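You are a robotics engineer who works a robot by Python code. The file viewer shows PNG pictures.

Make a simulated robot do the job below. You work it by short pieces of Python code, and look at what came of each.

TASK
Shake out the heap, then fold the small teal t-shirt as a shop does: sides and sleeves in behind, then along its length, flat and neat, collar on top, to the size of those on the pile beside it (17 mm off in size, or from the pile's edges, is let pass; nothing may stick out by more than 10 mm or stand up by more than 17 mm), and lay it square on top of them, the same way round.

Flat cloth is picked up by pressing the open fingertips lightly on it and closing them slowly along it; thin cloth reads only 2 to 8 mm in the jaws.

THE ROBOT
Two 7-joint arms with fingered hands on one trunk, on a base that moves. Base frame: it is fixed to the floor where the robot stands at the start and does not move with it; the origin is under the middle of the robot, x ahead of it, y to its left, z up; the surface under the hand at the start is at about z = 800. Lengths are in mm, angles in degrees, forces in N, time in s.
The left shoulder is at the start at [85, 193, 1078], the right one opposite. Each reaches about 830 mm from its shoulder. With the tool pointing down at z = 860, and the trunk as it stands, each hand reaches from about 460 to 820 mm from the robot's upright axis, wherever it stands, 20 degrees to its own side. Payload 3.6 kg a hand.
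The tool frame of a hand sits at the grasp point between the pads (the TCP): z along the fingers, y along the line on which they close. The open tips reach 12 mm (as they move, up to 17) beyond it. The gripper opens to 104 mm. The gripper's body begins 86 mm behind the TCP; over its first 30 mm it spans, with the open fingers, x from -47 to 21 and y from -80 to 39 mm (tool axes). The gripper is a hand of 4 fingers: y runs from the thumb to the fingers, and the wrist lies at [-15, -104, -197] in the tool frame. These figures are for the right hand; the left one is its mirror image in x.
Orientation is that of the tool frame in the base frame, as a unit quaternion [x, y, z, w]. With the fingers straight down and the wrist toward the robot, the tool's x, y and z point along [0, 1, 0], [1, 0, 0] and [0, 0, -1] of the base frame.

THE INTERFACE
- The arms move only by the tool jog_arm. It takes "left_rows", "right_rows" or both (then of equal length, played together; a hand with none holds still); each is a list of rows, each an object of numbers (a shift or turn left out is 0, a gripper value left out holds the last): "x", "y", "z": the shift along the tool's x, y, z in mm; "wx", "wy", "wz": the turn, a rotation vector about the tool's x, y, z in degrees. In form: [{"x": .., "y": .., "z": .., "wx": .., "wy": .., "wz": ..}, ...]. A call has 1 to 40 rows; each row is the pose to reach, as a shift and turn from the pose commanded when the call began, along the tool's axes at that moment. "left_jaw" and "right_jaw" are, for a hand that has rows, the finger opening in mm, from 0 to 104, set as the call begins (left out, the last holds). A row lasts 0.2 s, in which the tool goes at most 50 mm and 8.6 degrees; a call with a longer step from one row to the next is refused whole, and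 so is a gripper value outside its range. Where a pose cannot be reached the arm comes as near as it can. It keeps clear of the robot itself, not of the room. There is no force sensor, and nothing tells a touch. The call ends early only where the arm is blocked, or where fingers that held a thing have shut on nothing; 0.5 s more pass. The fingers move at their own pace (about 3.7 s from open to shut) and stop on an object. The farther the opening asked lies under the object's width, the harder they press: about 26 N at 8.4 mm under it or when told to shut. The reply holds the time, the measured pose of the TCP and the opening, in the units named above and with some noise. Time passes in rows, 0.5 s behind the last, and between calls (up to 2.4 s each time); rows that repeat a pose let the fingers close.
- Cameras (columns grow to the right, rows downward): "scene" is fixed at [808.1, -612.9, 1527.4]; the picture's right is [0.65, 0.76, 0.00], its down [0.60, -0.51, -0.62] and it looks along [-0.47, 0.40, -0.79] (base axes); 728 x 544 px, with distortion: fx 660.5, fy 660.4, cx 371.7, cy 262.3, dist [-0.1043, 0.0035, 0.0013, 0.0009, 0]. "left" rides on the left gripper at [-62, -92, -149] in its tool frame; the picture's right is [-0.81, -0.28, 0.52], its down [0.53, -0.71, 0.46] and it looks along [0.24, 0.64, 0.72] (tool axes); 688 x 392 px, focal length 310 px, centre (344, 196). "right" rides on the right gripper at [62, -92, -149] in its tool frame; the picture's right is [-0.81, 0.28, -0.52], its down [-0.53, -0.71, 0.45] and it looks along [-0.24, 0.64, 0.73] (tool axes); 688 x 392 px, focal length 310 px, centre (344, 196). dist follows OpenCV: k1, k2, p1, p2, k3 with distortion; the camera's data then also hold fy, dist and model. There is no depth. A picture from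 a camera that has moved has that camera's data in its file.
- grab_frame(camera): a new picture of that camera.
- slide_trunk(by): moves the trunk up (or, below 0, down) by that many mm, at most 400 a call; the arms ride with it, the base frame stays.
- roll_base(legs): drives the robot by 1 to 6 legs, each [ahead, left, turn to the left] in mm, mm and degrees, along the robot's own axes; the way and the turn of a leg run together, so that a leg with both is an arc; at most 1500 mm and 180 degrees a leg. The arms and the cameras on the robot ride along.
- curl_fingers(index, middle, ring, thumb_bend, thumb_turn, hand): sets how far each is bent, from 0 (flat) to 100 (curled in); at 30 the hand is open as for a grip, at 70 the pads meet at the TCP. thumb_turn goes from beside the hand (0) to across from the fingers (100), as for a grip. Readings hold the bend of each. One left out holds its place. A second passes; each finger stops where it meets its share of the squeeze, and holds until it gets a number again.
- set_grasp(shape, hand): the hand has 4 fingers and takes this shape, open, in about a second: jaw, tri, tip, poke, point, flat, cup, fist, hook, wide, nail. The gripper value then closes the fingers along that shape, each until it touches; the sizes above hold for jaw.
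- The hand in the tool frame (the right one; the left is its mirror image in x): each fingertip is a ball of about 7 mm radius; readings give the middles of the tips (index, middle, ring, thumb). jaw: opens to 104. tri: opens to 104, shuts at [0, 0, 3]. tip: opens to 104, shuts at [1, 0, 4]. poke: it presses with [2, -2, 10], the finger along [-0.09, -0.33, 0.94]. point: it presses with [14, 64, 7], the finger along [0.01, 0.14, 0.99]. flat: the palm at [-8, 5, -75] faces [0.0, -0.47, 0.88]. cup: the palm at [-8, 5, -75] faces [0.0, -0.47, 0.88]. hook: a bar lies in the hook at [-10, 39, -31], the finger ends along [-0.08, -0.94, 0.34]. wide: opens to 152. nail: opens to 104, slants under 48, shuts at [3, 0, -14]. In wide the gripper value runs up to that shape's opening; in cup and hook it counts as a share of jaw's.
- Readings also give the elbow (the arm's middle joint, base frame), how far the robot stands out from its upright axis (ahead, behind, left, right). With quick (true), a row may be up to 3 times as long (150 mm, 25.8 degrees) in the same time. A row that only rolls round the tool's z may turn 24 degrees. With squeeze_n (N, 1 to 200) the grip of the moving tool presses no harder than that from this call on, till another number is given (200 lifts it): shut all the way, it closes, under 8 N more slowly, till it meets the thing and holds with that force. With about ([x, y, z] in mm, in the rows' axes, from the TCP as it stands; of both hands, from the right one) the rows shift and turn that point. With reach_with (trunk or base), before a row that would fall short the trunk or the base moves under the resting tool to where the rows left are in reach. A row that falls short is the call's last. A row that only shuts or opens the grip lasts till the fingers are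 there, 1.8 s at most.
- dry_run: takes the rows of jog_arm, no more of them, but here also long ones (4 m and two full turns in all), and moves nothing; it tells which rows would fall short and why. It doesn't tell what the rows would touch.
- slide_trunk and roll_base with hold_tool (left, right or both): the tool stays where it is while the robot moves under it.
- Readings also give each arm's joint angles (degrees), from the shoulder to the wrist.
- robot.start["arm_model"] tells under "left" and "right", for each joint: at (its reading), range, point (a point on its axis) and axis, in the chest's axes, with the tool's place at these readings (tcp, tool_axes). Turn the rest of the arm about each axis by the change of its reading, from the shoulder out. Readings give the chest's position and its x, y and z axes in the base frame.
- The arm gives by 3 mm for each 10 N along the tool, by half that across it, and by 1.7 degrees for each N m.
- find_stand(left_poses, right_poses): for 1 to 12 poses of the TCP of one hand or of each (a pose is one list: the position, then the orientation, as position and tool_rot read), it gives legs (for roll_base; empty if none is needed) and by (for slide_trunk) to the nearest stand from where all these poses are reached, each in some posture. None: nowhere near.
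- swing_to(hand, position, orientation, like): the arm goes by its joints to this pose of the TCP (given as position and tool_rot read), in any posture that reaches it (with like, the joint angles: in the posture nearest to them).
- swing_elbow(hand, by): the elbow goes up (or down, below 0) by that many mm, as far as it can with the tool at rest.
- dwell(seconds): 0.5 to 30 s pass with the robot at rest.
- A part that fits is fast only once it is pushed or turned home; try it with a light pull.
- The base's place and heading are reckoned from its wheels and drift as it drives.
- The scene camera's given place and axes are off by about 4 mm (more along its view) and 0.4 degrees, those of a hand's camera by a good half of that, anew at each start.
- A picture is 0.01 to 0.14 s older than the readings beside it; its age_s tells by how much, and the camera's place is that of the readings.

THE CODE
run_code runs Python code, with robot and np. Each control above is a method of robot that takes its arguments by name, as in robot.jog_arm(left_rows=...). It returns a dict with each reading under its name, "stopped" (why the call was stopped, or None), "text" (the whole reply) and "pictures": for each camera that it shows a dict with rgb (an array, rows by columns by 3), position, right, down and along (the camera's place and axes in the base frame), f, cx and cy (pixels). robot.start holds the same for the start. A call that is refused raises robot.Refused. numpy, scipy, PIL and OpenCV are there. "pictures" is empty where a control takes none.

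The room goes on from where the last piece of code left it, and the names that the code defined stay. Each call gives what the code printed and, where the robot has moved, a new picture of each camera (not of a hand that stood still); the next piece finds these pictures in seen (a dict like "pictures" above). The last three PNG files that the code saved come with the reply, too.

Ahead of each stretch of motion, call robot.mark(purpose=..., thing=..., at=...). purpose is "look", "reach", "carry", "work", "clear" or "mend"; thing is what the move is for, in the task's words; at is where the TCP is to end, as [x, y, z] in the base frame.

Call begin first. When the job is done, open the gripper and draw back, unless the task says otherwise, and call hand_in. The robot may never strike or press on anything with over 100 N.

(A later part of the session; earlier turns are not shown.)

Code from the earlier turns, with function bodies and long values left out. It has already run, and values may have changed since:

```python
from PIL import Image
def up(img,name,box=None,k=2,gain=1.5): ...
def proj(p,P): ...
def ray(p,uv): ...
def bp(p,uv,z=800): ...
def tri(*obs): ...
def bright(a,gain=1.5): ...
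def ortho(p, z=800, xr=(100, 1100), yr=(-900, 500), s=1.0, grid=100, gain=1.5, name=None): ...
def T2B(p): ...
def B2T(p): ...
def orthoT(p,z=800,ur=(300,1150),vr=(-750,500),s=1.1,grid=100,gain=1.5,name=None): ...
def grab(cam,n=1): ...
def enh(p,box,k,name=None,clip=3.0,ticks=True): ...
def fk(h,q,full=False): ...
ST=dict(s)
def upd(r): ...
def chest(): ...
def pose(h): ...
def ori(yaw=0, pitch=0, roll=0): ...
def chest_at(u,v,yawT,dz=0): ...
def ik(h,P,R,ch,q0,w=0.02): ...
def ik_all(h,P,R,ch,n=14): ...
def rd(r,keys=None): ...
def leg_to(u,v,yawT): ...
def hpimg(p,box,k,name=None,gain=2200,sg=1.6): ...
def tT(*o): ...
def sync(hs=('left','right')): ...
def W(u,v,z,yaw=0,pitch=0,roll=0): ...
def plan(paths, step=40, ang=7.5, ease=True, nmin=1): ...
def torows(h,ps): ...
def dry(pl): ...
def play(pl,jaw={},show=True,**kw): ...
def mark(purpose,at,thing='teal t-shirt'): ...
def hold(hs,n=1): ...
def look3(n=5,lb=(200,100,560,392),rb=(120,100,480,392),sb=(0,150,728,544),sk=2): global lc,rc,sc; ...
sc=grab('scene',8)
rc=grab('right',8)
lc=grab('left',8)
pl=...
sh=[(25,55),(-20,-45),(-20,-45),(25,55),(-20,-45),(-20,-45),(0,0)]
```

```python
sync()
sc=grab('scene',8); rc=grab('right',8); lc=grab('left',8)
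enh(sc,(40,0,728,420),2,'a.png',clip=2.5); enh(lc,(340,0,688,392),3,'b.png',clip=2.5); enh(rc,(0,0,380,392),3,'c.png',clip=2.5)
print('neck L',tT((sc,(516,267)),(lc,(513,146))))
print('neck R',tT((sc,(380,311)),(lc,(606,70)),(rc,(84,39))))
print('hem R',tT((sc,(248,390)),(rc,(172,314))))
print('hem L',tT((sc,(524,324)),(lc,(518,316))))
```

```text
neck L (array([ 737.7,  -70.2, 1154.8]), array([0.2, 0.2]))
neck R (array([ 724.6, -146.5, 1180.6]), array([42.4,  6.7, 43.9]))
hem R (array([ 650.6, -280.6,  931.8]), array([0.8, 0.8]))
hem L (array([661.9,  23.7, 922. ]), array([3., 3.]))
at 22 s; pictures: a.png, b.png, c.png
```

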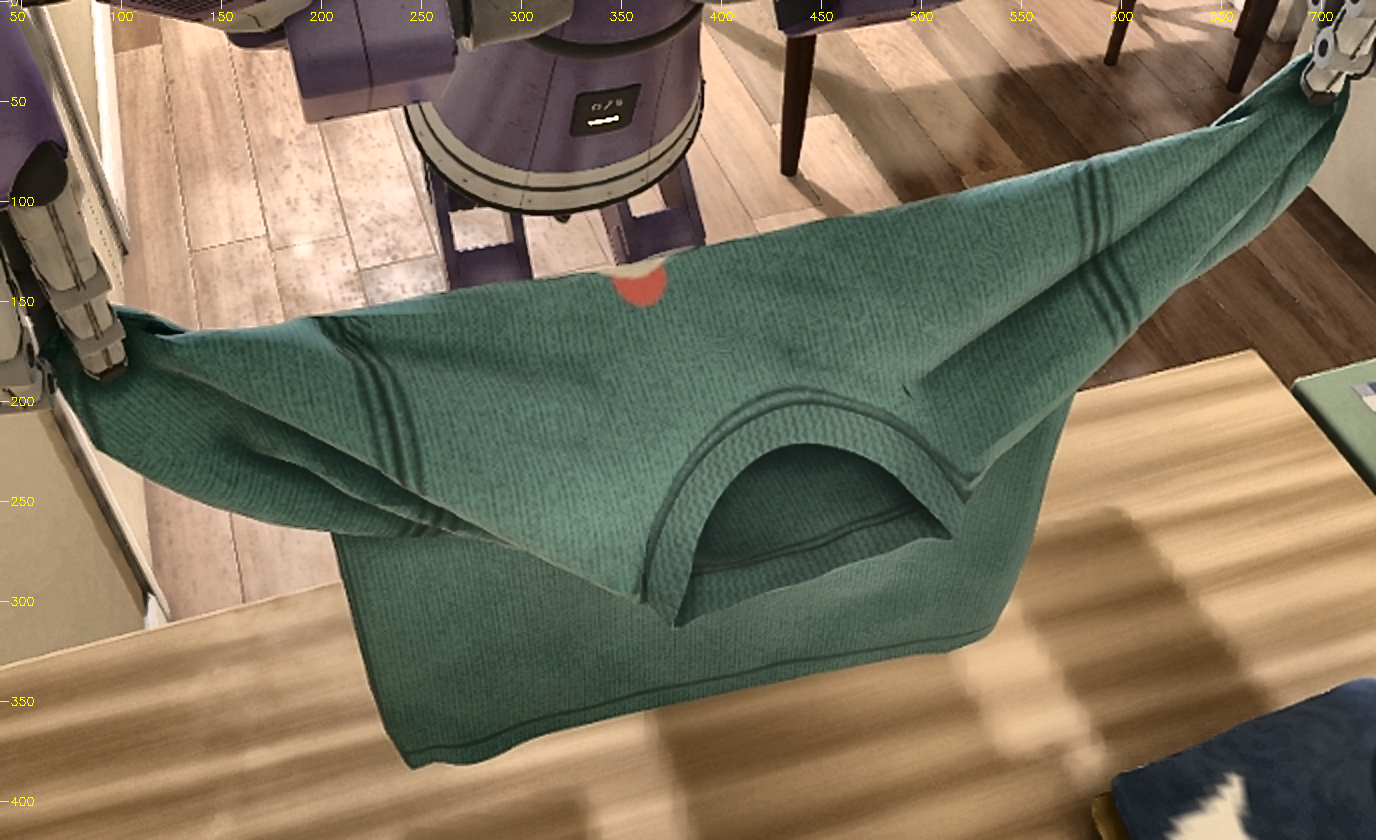

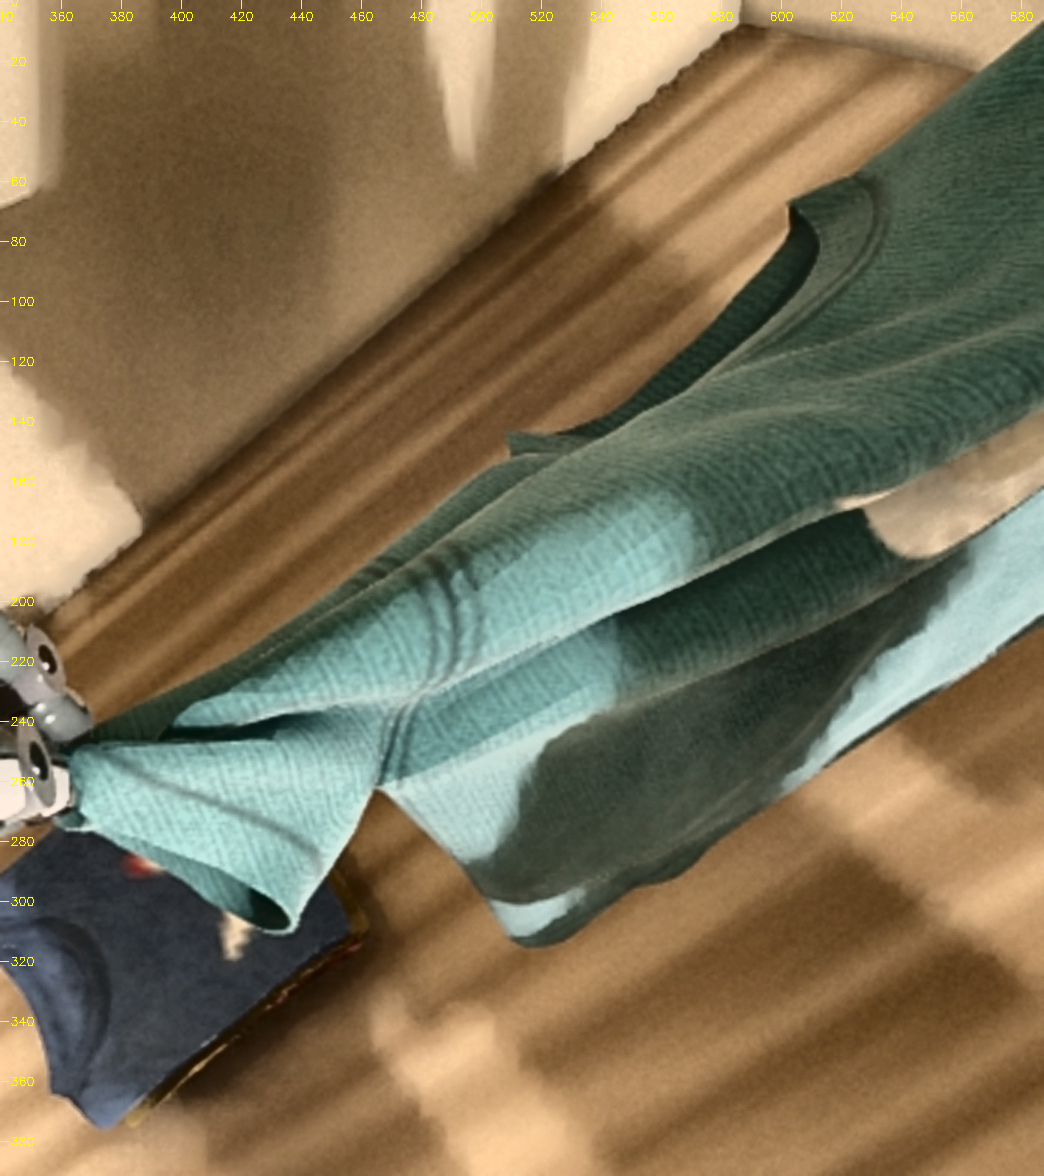

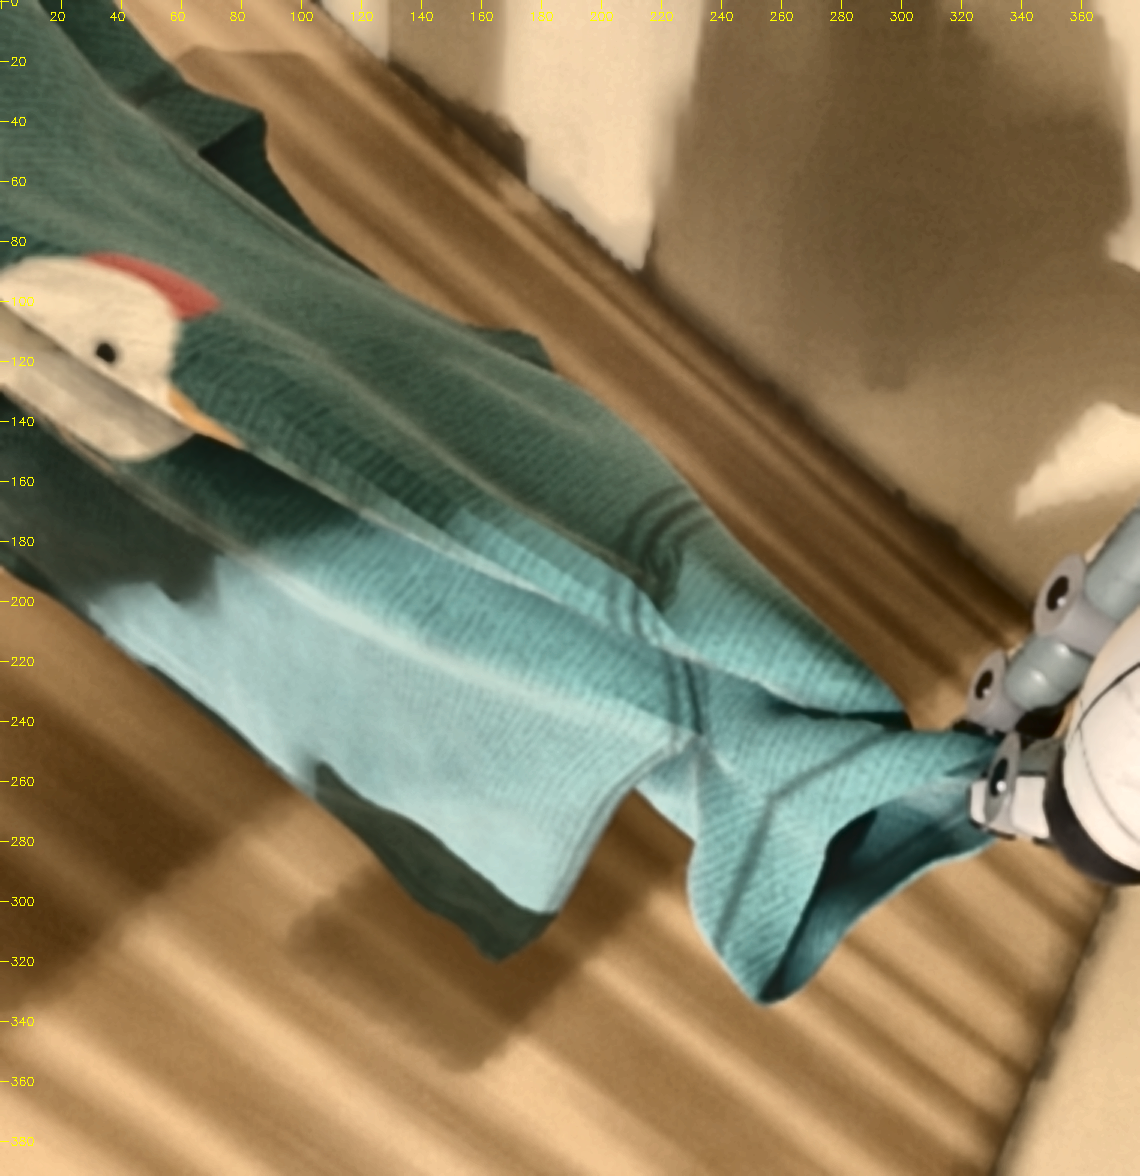

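```python
def ok(pl):
    r=robot.dry_run(**{h+'_rows':torows(h,p) for h,p in pl.items()}); t=r['text']
    good=t.startswith('every row is in reach')
    print('dry',len(next(iter(pl.values()))),'rows:',t.split('\n')[0][:600] if good else t[:900]); return good
def both(u,z,pitch,half=218,c=-124,yaw=8): return W(u,c+half,z,-yaw,pitch),W(u,c-half,z,yaw,pitch)
wp=[both(780,1235,25),both(875,1185,48),both(835,1115,48),both(710,990,38,220),both(590,885,24,221),both(515,828,12,221)]
pl=plan({'left':[w[0] for w in wp],'right':[w[1] for w in wp]},step=40)
ok(pl)
for h in pl:
    q=np.array(ST[h+'_joint angles'])
    for i,(P,R) in enumerate(pl[h]):
        q,e,er,pts=ik(h,P,R,chest(),q)
        if i%3==0: print(h,i,B2T(P).round(),q.round(),round(e),pts[3].round())
```

```text
dry 21 rows: every row is in reach
left 0 [ 692.   92. 1277.] [159.  13. -68.  39.  76. -96.  18.] 0 [ 392.  218. 1265.]
left 3 [ 783.   94. 1234.] [146.  23. -70.  60.  62. -70.  30.] 0 [ 416.  274. 1200.]
left 6 [ 875.   94. 1188.] [133.  24. -71.  60.  38. -41.  43.] 0 [ 436.  277. 1134.]
left 9 [ 817.   94. 1093.] [119.  36. -69.  88.  21. -50.  60.] 0 [ 414.  337. 1067.]
left 12 [ 734.   96. 1012.] [111.  45. -71. 110.  18. -61.  67.] 0 [ 381.  379. 1036.]
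left 15 [648.  97. 934.] [105.  51. -74. 127.  18. -71.  72.] 0 [ 352.  404. 1015.]
left 18 [558.  97. 860.] [ 98.  55. -78. 138.  20. -80.  77.] 0 [332. 415. 997.]
right 0 [ 682. -340. 1255.] [-16. 145.  90.  39.  96. -89.  -4.] 2 [ 346. -363. 1255.]
right 3 [ 783. -342. 1234.] [-26. 141.  93.  45.  93. -60.  -1.] 0 [ 363. -382. 1212.]
right 6 [ 875. -342. 1188.] [-41. 142.  98.  44.  93. -27.  -7.] 0 [ 391. -380. 1150.]
right 9 [ 817. -342. 1093.] [-54. 123. 100.  77.  57. -22.  31.] 0 [ 331. -454. 1093.]
right 12 [ 734. -344. 1012.] [-64. 109. 102. 100.  43. -27.  47.] 0 [ 264. -494. 1069.]
right 15 [ 648. -345.  934.] [-64.  97.  93. 116.  38. -30.  55.] 0 [ 202. -513. 1071.]
right 18 [ 558. -345.  860.] [-64.  87.  84. 127.  39. -33.  53.] 0 [ 152. -519. 1074.]
at 22 s; pictures: scene
```

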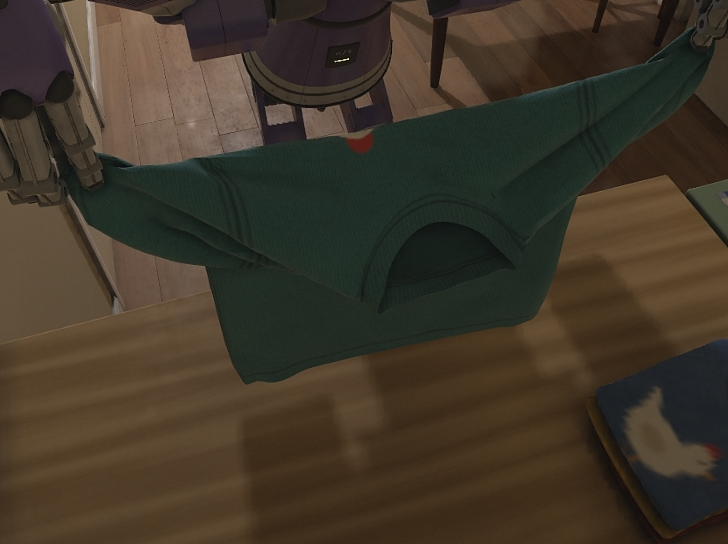

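```python
print(ST['stands out'],B2T(ST['right_elbow']))
sc=grab('scene',4); rc=grab('right',4); lc=grab('left',4)
print([B2T(bp(rc,q)).round() for q in [(371,283),(350,335),(332,388)]])
print([B2T(bp(lc,q)).round() for q in [(588,8),(625,15),(662,23)]])
enh(rc,(280,230,440,392),5,'a.png'); enh(sc,(0,0,200,400),3,'b.png')
for q in [(103,125),(113,312),(125,310)]: print(q,B2T(bp(sc,q,0)).round())
```

```text
[660.0, 280.0, 290.0, 430.0] [ 345.19440236 -357.45464689 1261.        ]
[array([ 971., -581.,  800.]), array([ 835., -584.,  800.]), array([ 731., -593.,  800.])]
[array([1111., -589.,  800.]), array([1027., -591.,  800.]), array([ 953., -591.,  800.])]
(103, 125) [-1071.  -613.     0.]
(113, 312) [-222. -635.    0.]
(125, 310) [-218. -601.    0.]
at 22 s; pictures: a.png, b.png
```

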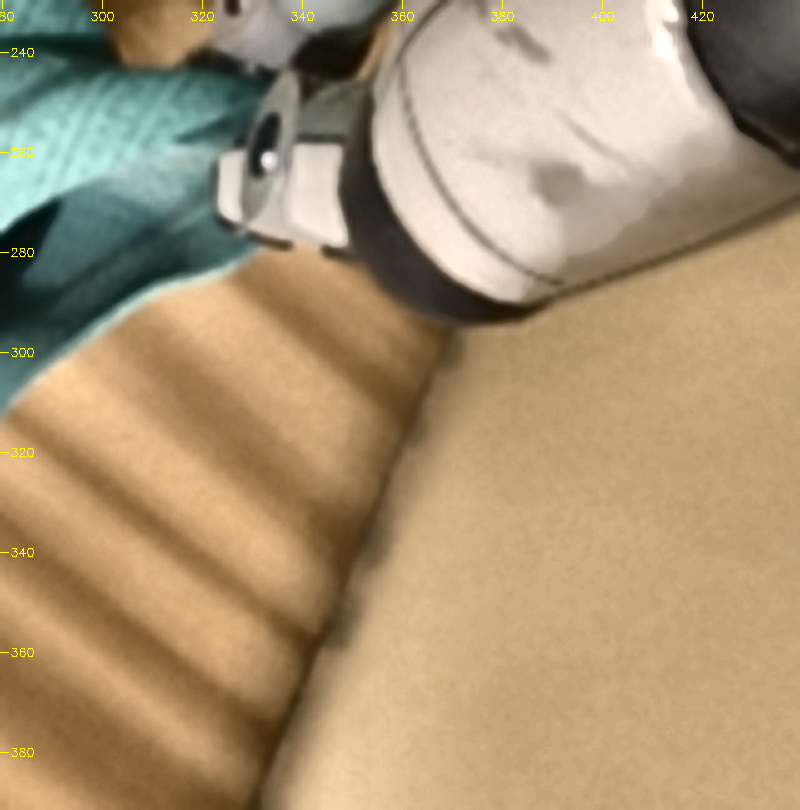

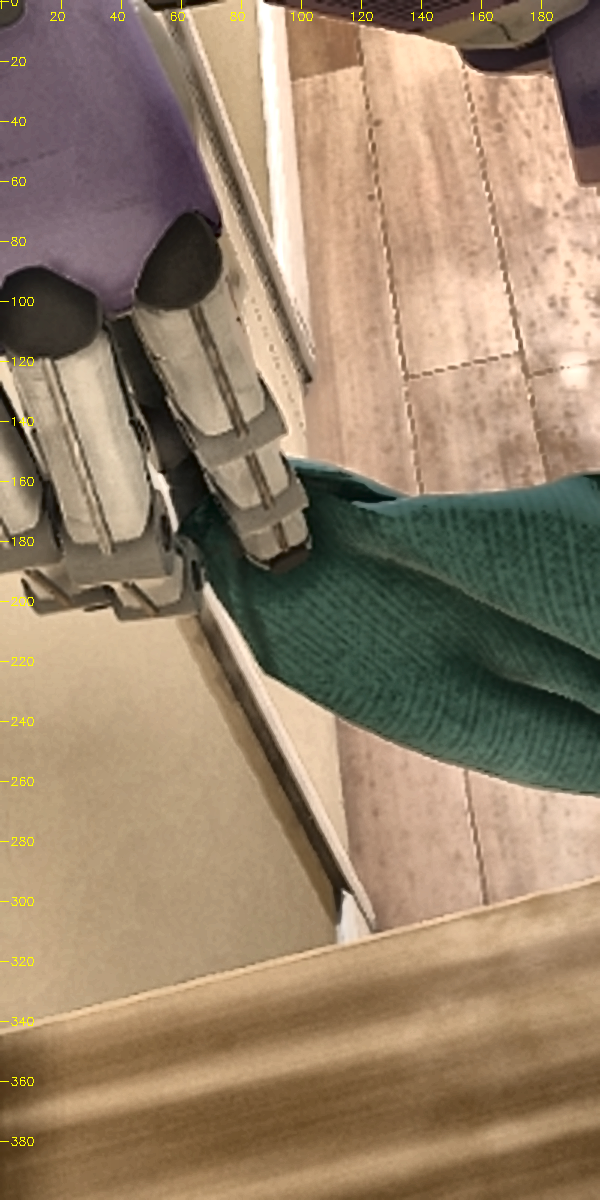

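```python
mark('work',pl['right'][-1][0],'teal t-shirt: spread it face down')
r=play(pl); print(ST['left_fingertips'],ST['right_fingertips'],ST['stands out'])
def views(z=805,ur=(350,950),vr=(-450,200),s=1.1,n=5,grid=50):
    global sc,lc,rc
    sc=grab('scene',n); rc=grab('right',n); lc=grab('left',n)
    orthoT(sc,z=z,ur=ur,vr=vr,s=s*1.7,grid=grid,gain=2.3,name='a.png')
    Image.fromarray(np.hstack([orthoT(p,z=z,ur=ur,vr=vr,s=s,grid=grid,gain=2.3) for p in (lc,rc)])).save('b.png')
views()
```

```text
t 26.5 stopped None
left T [514.7  97.7 827.8] ypr [-8.1 12.1  0.2] open 0.0 q [ 99.  56. -84. 142.  22. -83.  80.] elb [328. 417. 997.]
right T [ 513.5 -344.9  828.3] ypr [ 7.8 12.1  0.1] open 0.0 q [-46.  83.  63. 131.  43. -38.  48.] elb [ 128. -519. 1064.]
base T [ 55.9 -12.3] -0.4 chest [ 125.  -14. 1090.] [0.7656, -0.323, -0.5564]
NOTE ["left joints allow a turn about the tool's z of: [260.0, -80.0]", "right joints allow a turn about the tool's z of: [120.0, -10.0]"]
[[-7.8, 6.8, 4.8], [9.0, -2.8, 2.0], [27.2, 0.6, 0.9], [0.2, -2.6, 2.5]] [[6.8, 4.6, 4.4], [-13.5, 3.3, 4.1], [-27.5, -0.2, 0.6], [-2.2, -1.1, 1.7]] [500.0, 280.0, 500.0, 570.0]
at 27 s; pictures: scene, right, left, a.png, b.png
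```

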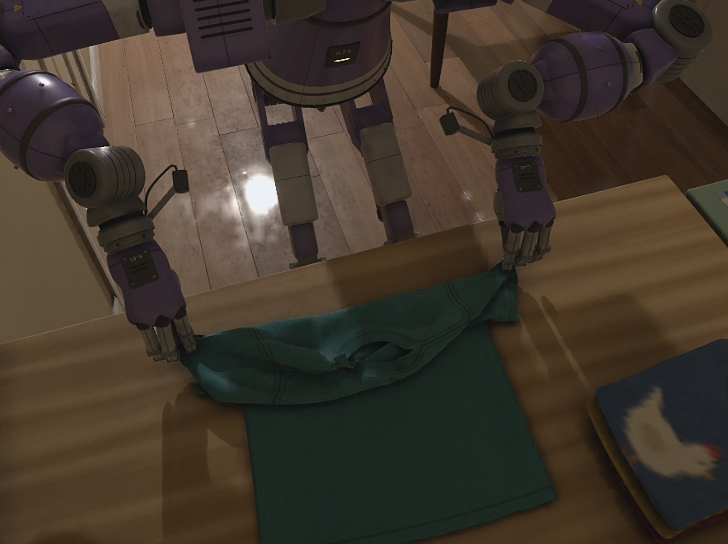

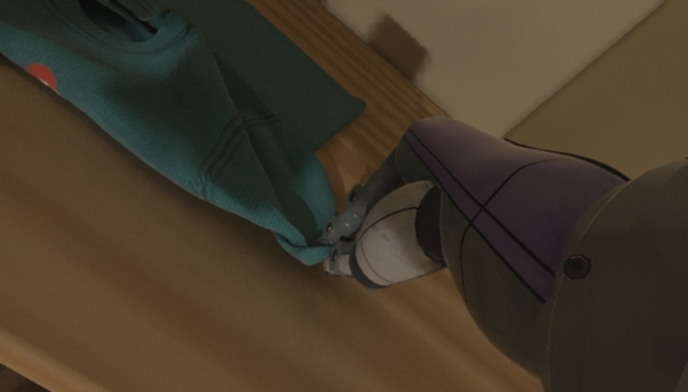

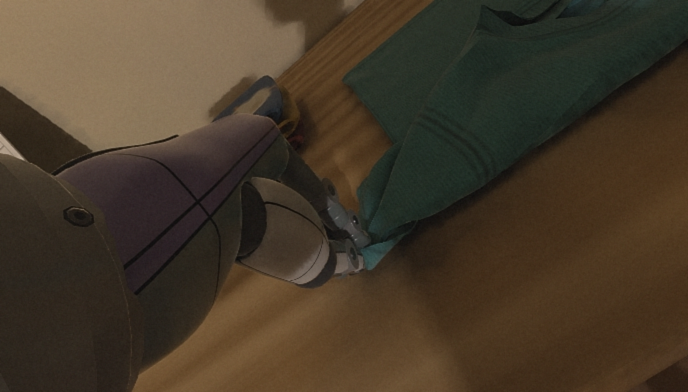

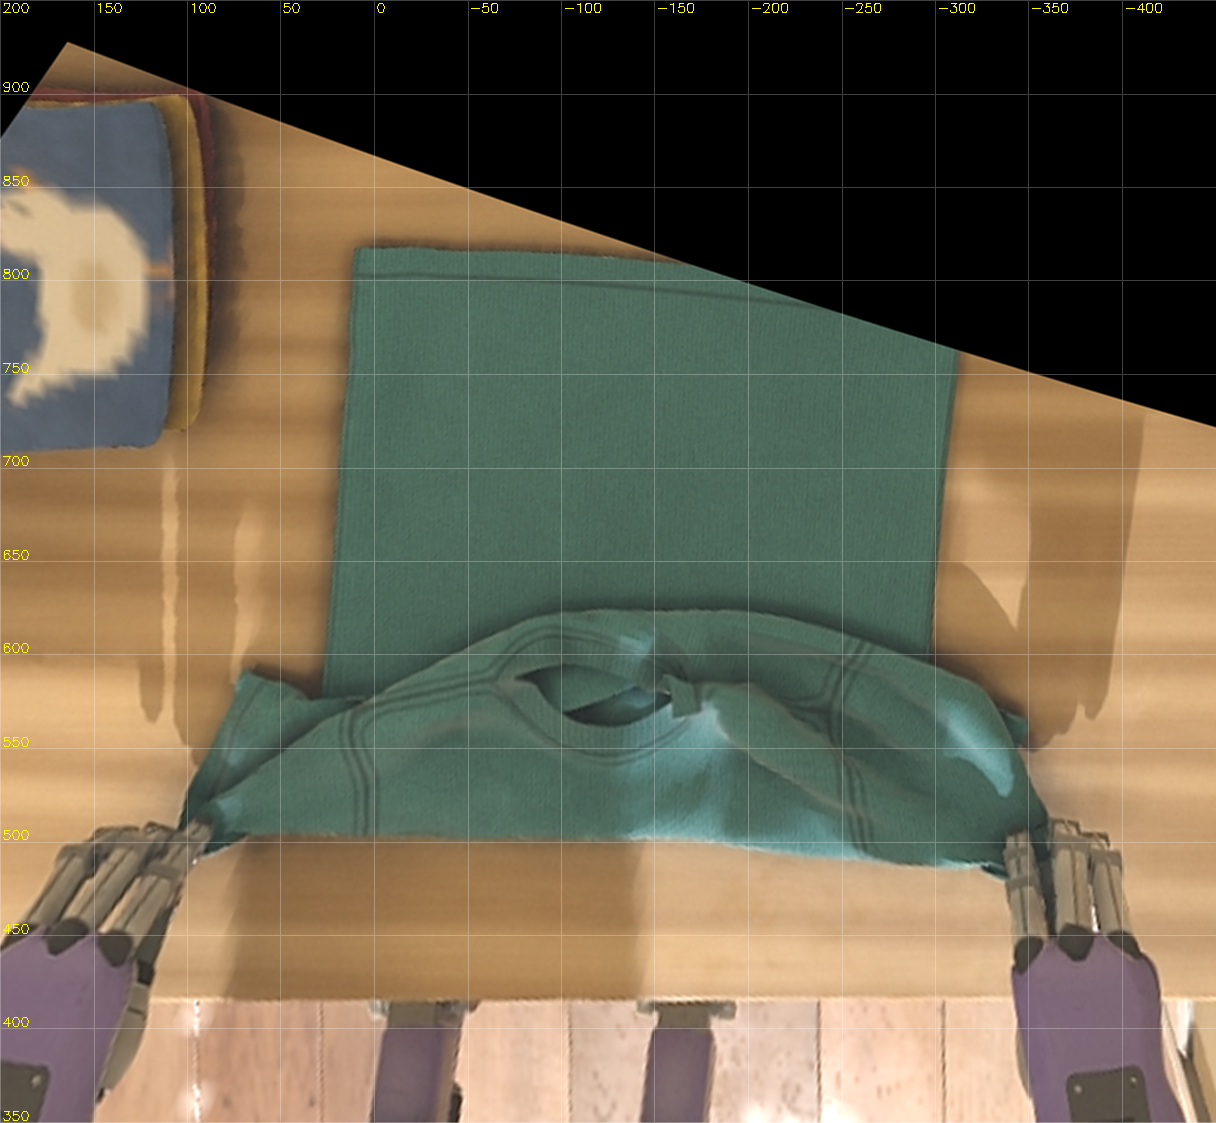

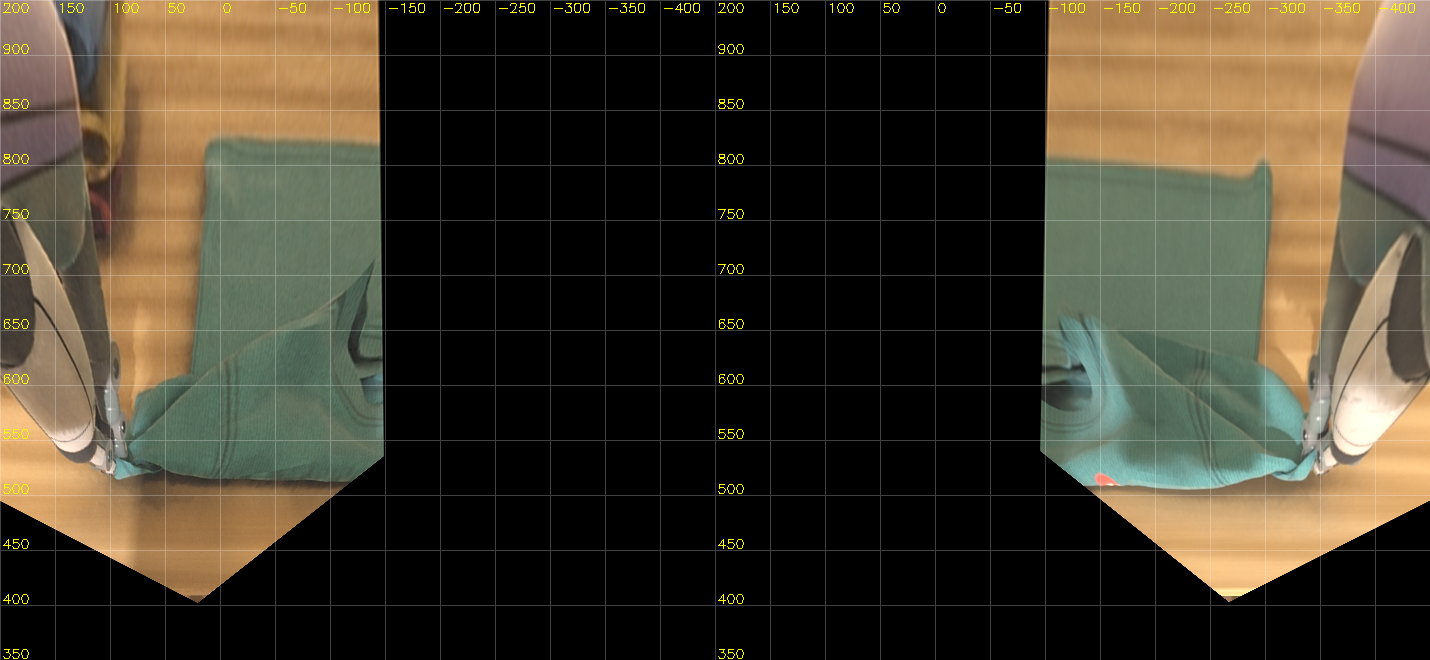

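```python
sc=grab('scene',10); rc=grab('right',10); lc=grab('left',10)
enh(sc,(165,245,535,425),4,'a.png',clip=2.5); enh(lc,(335,0,688,280),4,'b.png',clip=2.5); enh(rc,(0,0,380,280),4,'c.png',clip=2.5)
```

```text
at 27 s; pictures: a.png, b.png, c.png
```

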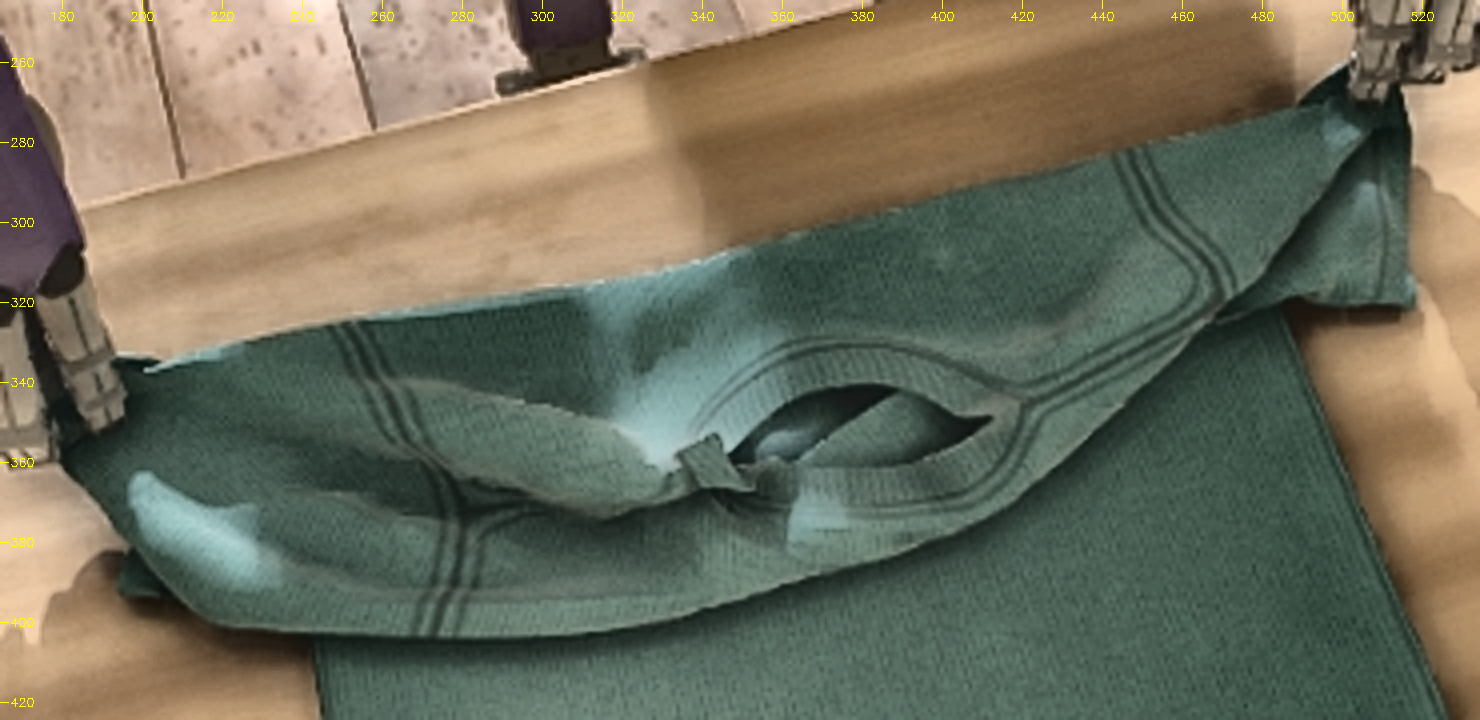

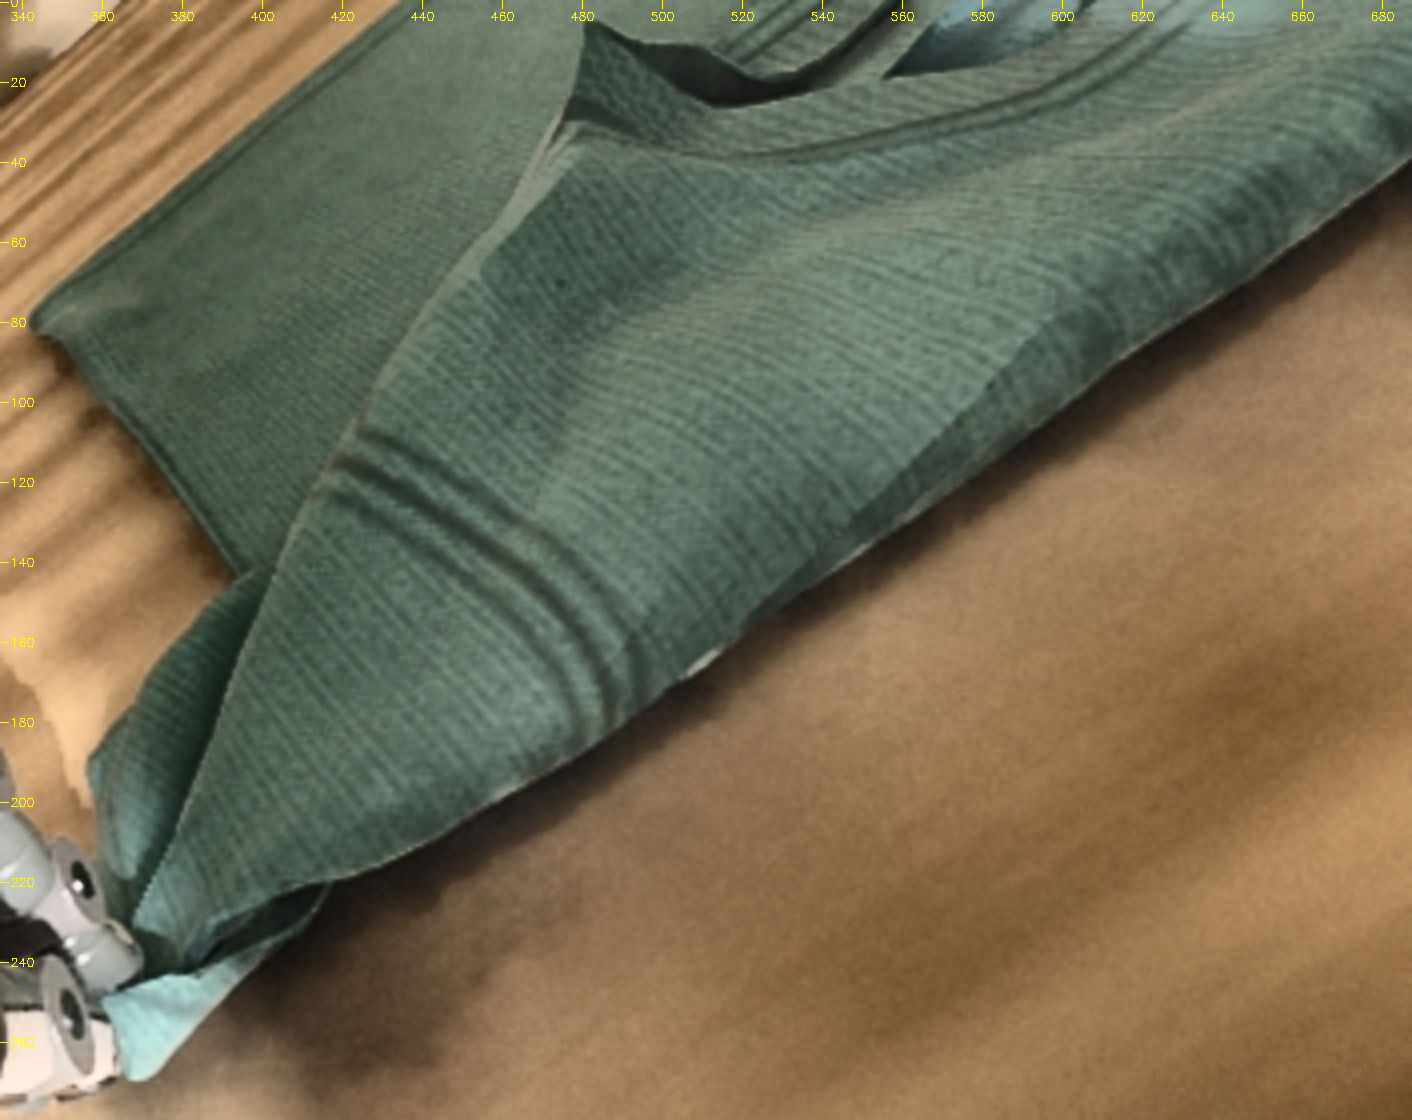

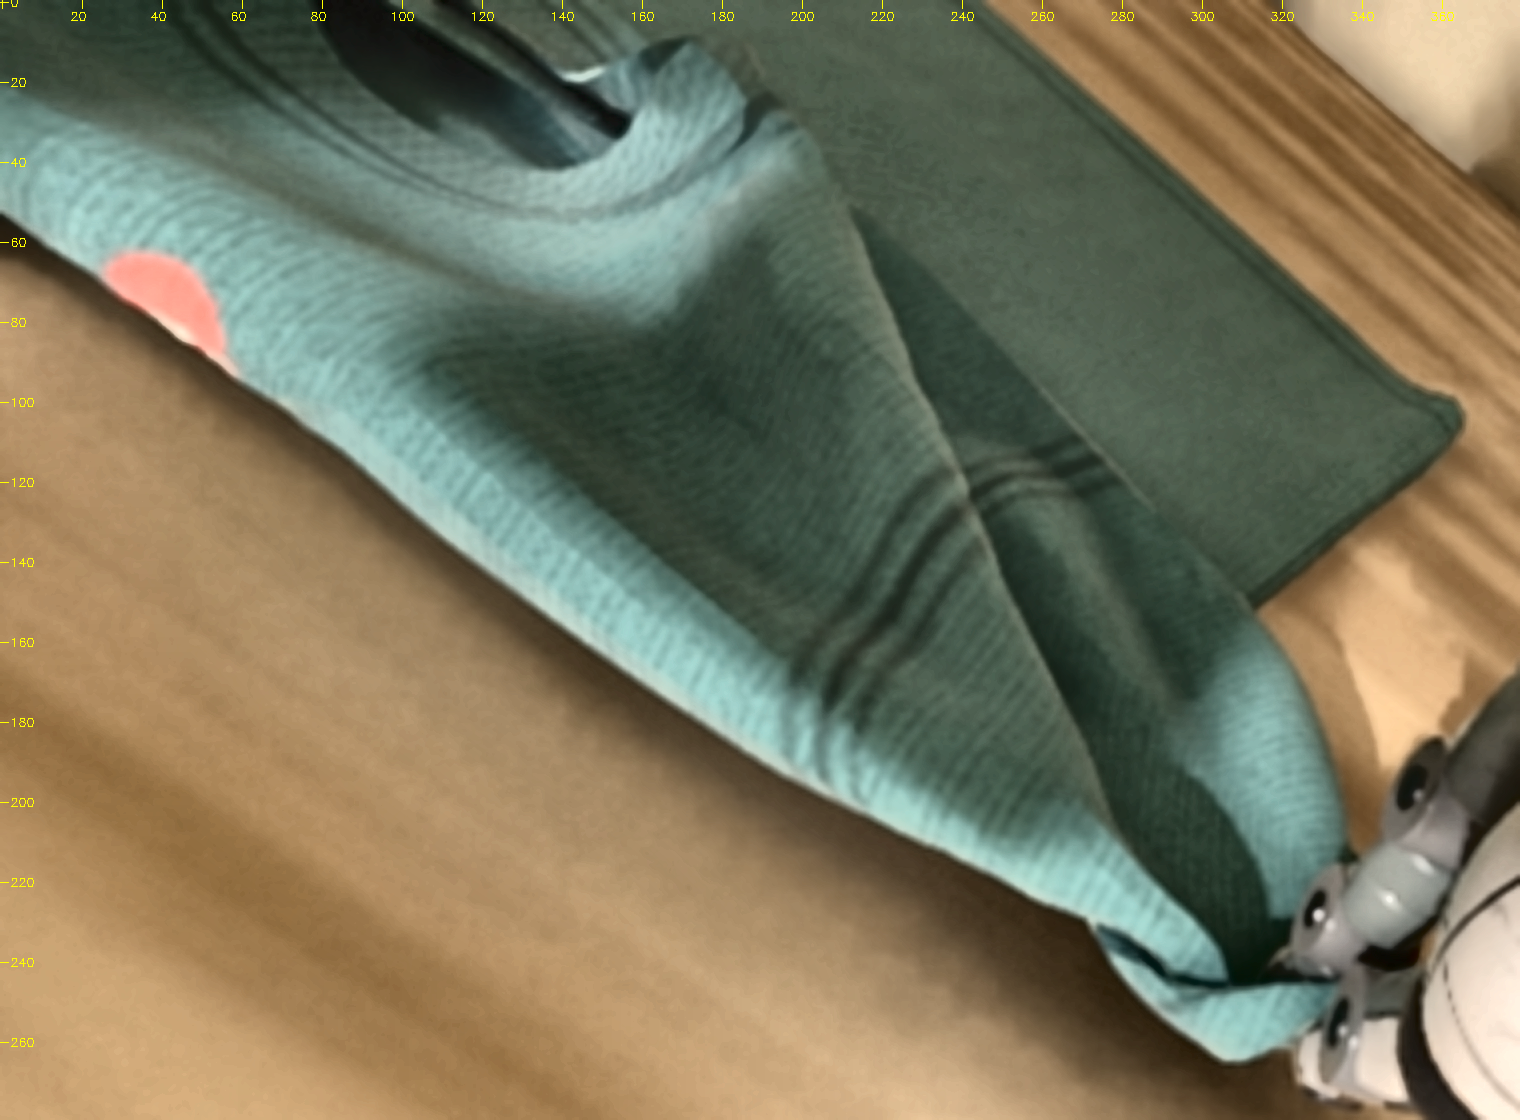

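```python
print('L junction',tT((sc,(469,319)),(lc,(417,116))))
print('L neck tip',tT((sc,(413,349)),(lc,(480,5))))
print('L neck base',tT((sc,(420,346)),(lc,(477,30))))
print('R ridge at armhole',tT((sc,(277,365)),(rc,(241,124))),tT((sc,(272,357)),(rc,(241,124))))
print('R junction',tT((sc,(279,372)),(rc,(243,122))))
print('R far bulge',tT((sc,(274,400)),(rc,(274,113))))
print('R neck',tT((sc,(338,357)),(rc,(170,10))))
print('R neck base',tT((sc,(333,365)),(rc,(191,24))))
```

```text
L junction (array([582.6,   3.4, 828.7]), array([2.3, 2.3]))
L neck tip (array([614.1, -84. , 849.7]), array([3.2, 3.2]))
L neck base (array([607. , -71.9, 839.1]), array([3.1, 3.1]))
R ridge at armhole (array([ 566.7, -244. ,  821.3]), array([0.8, 0.8])) (array([ 557.7, -247.1,  827.9]), array([1.1, 1.1]))
R junction (array([ 574.6, -243. ,  817.9]), array([1.7, 1.7]))
R far bulge (array([ 609.3, -254. ,  818.9]), array([5., 5.]))
R neck (array([ 588.2, -168.1,  843.8]), array([6.1, 6.1]))
R neck base (array([ 596.4, -177.6,  841.2]), array([4.8, 4.8]))
at 27 s; pictures: none, as the robot has not moved
```

```python
def cat(*pls): return {h:sum([list(p[h]) for p in pls],[]) for h in pls[0]}
p1=plan({'left':[W(513,108,850,-8,10),W(545,70,895,-7,5),W(585,-8,885,-5,0)],
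         'right':[W(512,-356,850,8,10),W(540,-315,895,7,5),W(570,-237,885,5,0)]},step=35)
pl=cat(hold(['left','right'],3),p1)
if ok(pl):
    mark('reach',pl['right'][-1][0],'shoulders of the teal t-shirt')
    r=play(pl,jaw={'left':38,'right':38})
    sc=grab('scene',8); rc=grab('right',8); lc=grab('left',8)
    enh(sc,(165,245,535,425),4,'a.png',clip=2.5); enh(lc,(300,40,660,392),3,'b.png',clip=2.5); enh(rc,(30,40,390,392),3,'c.png',clip=2.5)
```

```text
dry 10 rows: every row is in reach
t 30.8 stopped None
left T [584.6  -7.7 885. ] ypr [-5.2 -0.1  0.2] open 36.8 q [113.  28. -77. 114.  48. -93.  75.] elb [ 430.  296. 1031.]
right T [ 568.9 -236.7  885.3] ypr [ 5.1  0.1 -0.2] open 38.1 q [-42. 113.  74. 125.  61. -64.  60.] elb [ 284. -483. 1107.]
base T [ 55.9 -12.3] -0.4 chest [ 125.  -14. 1090.] [0.7655, -0.3229, -0.5565]
NOTE ["left joints allow a turn about the tool's z of: [210.0, -120.0]", "right joints allow a turn about the tool's z of: [110.0, -170.0]"]
at 31 s; pictures: scene, right, left, a.png, b.png, c.png
```

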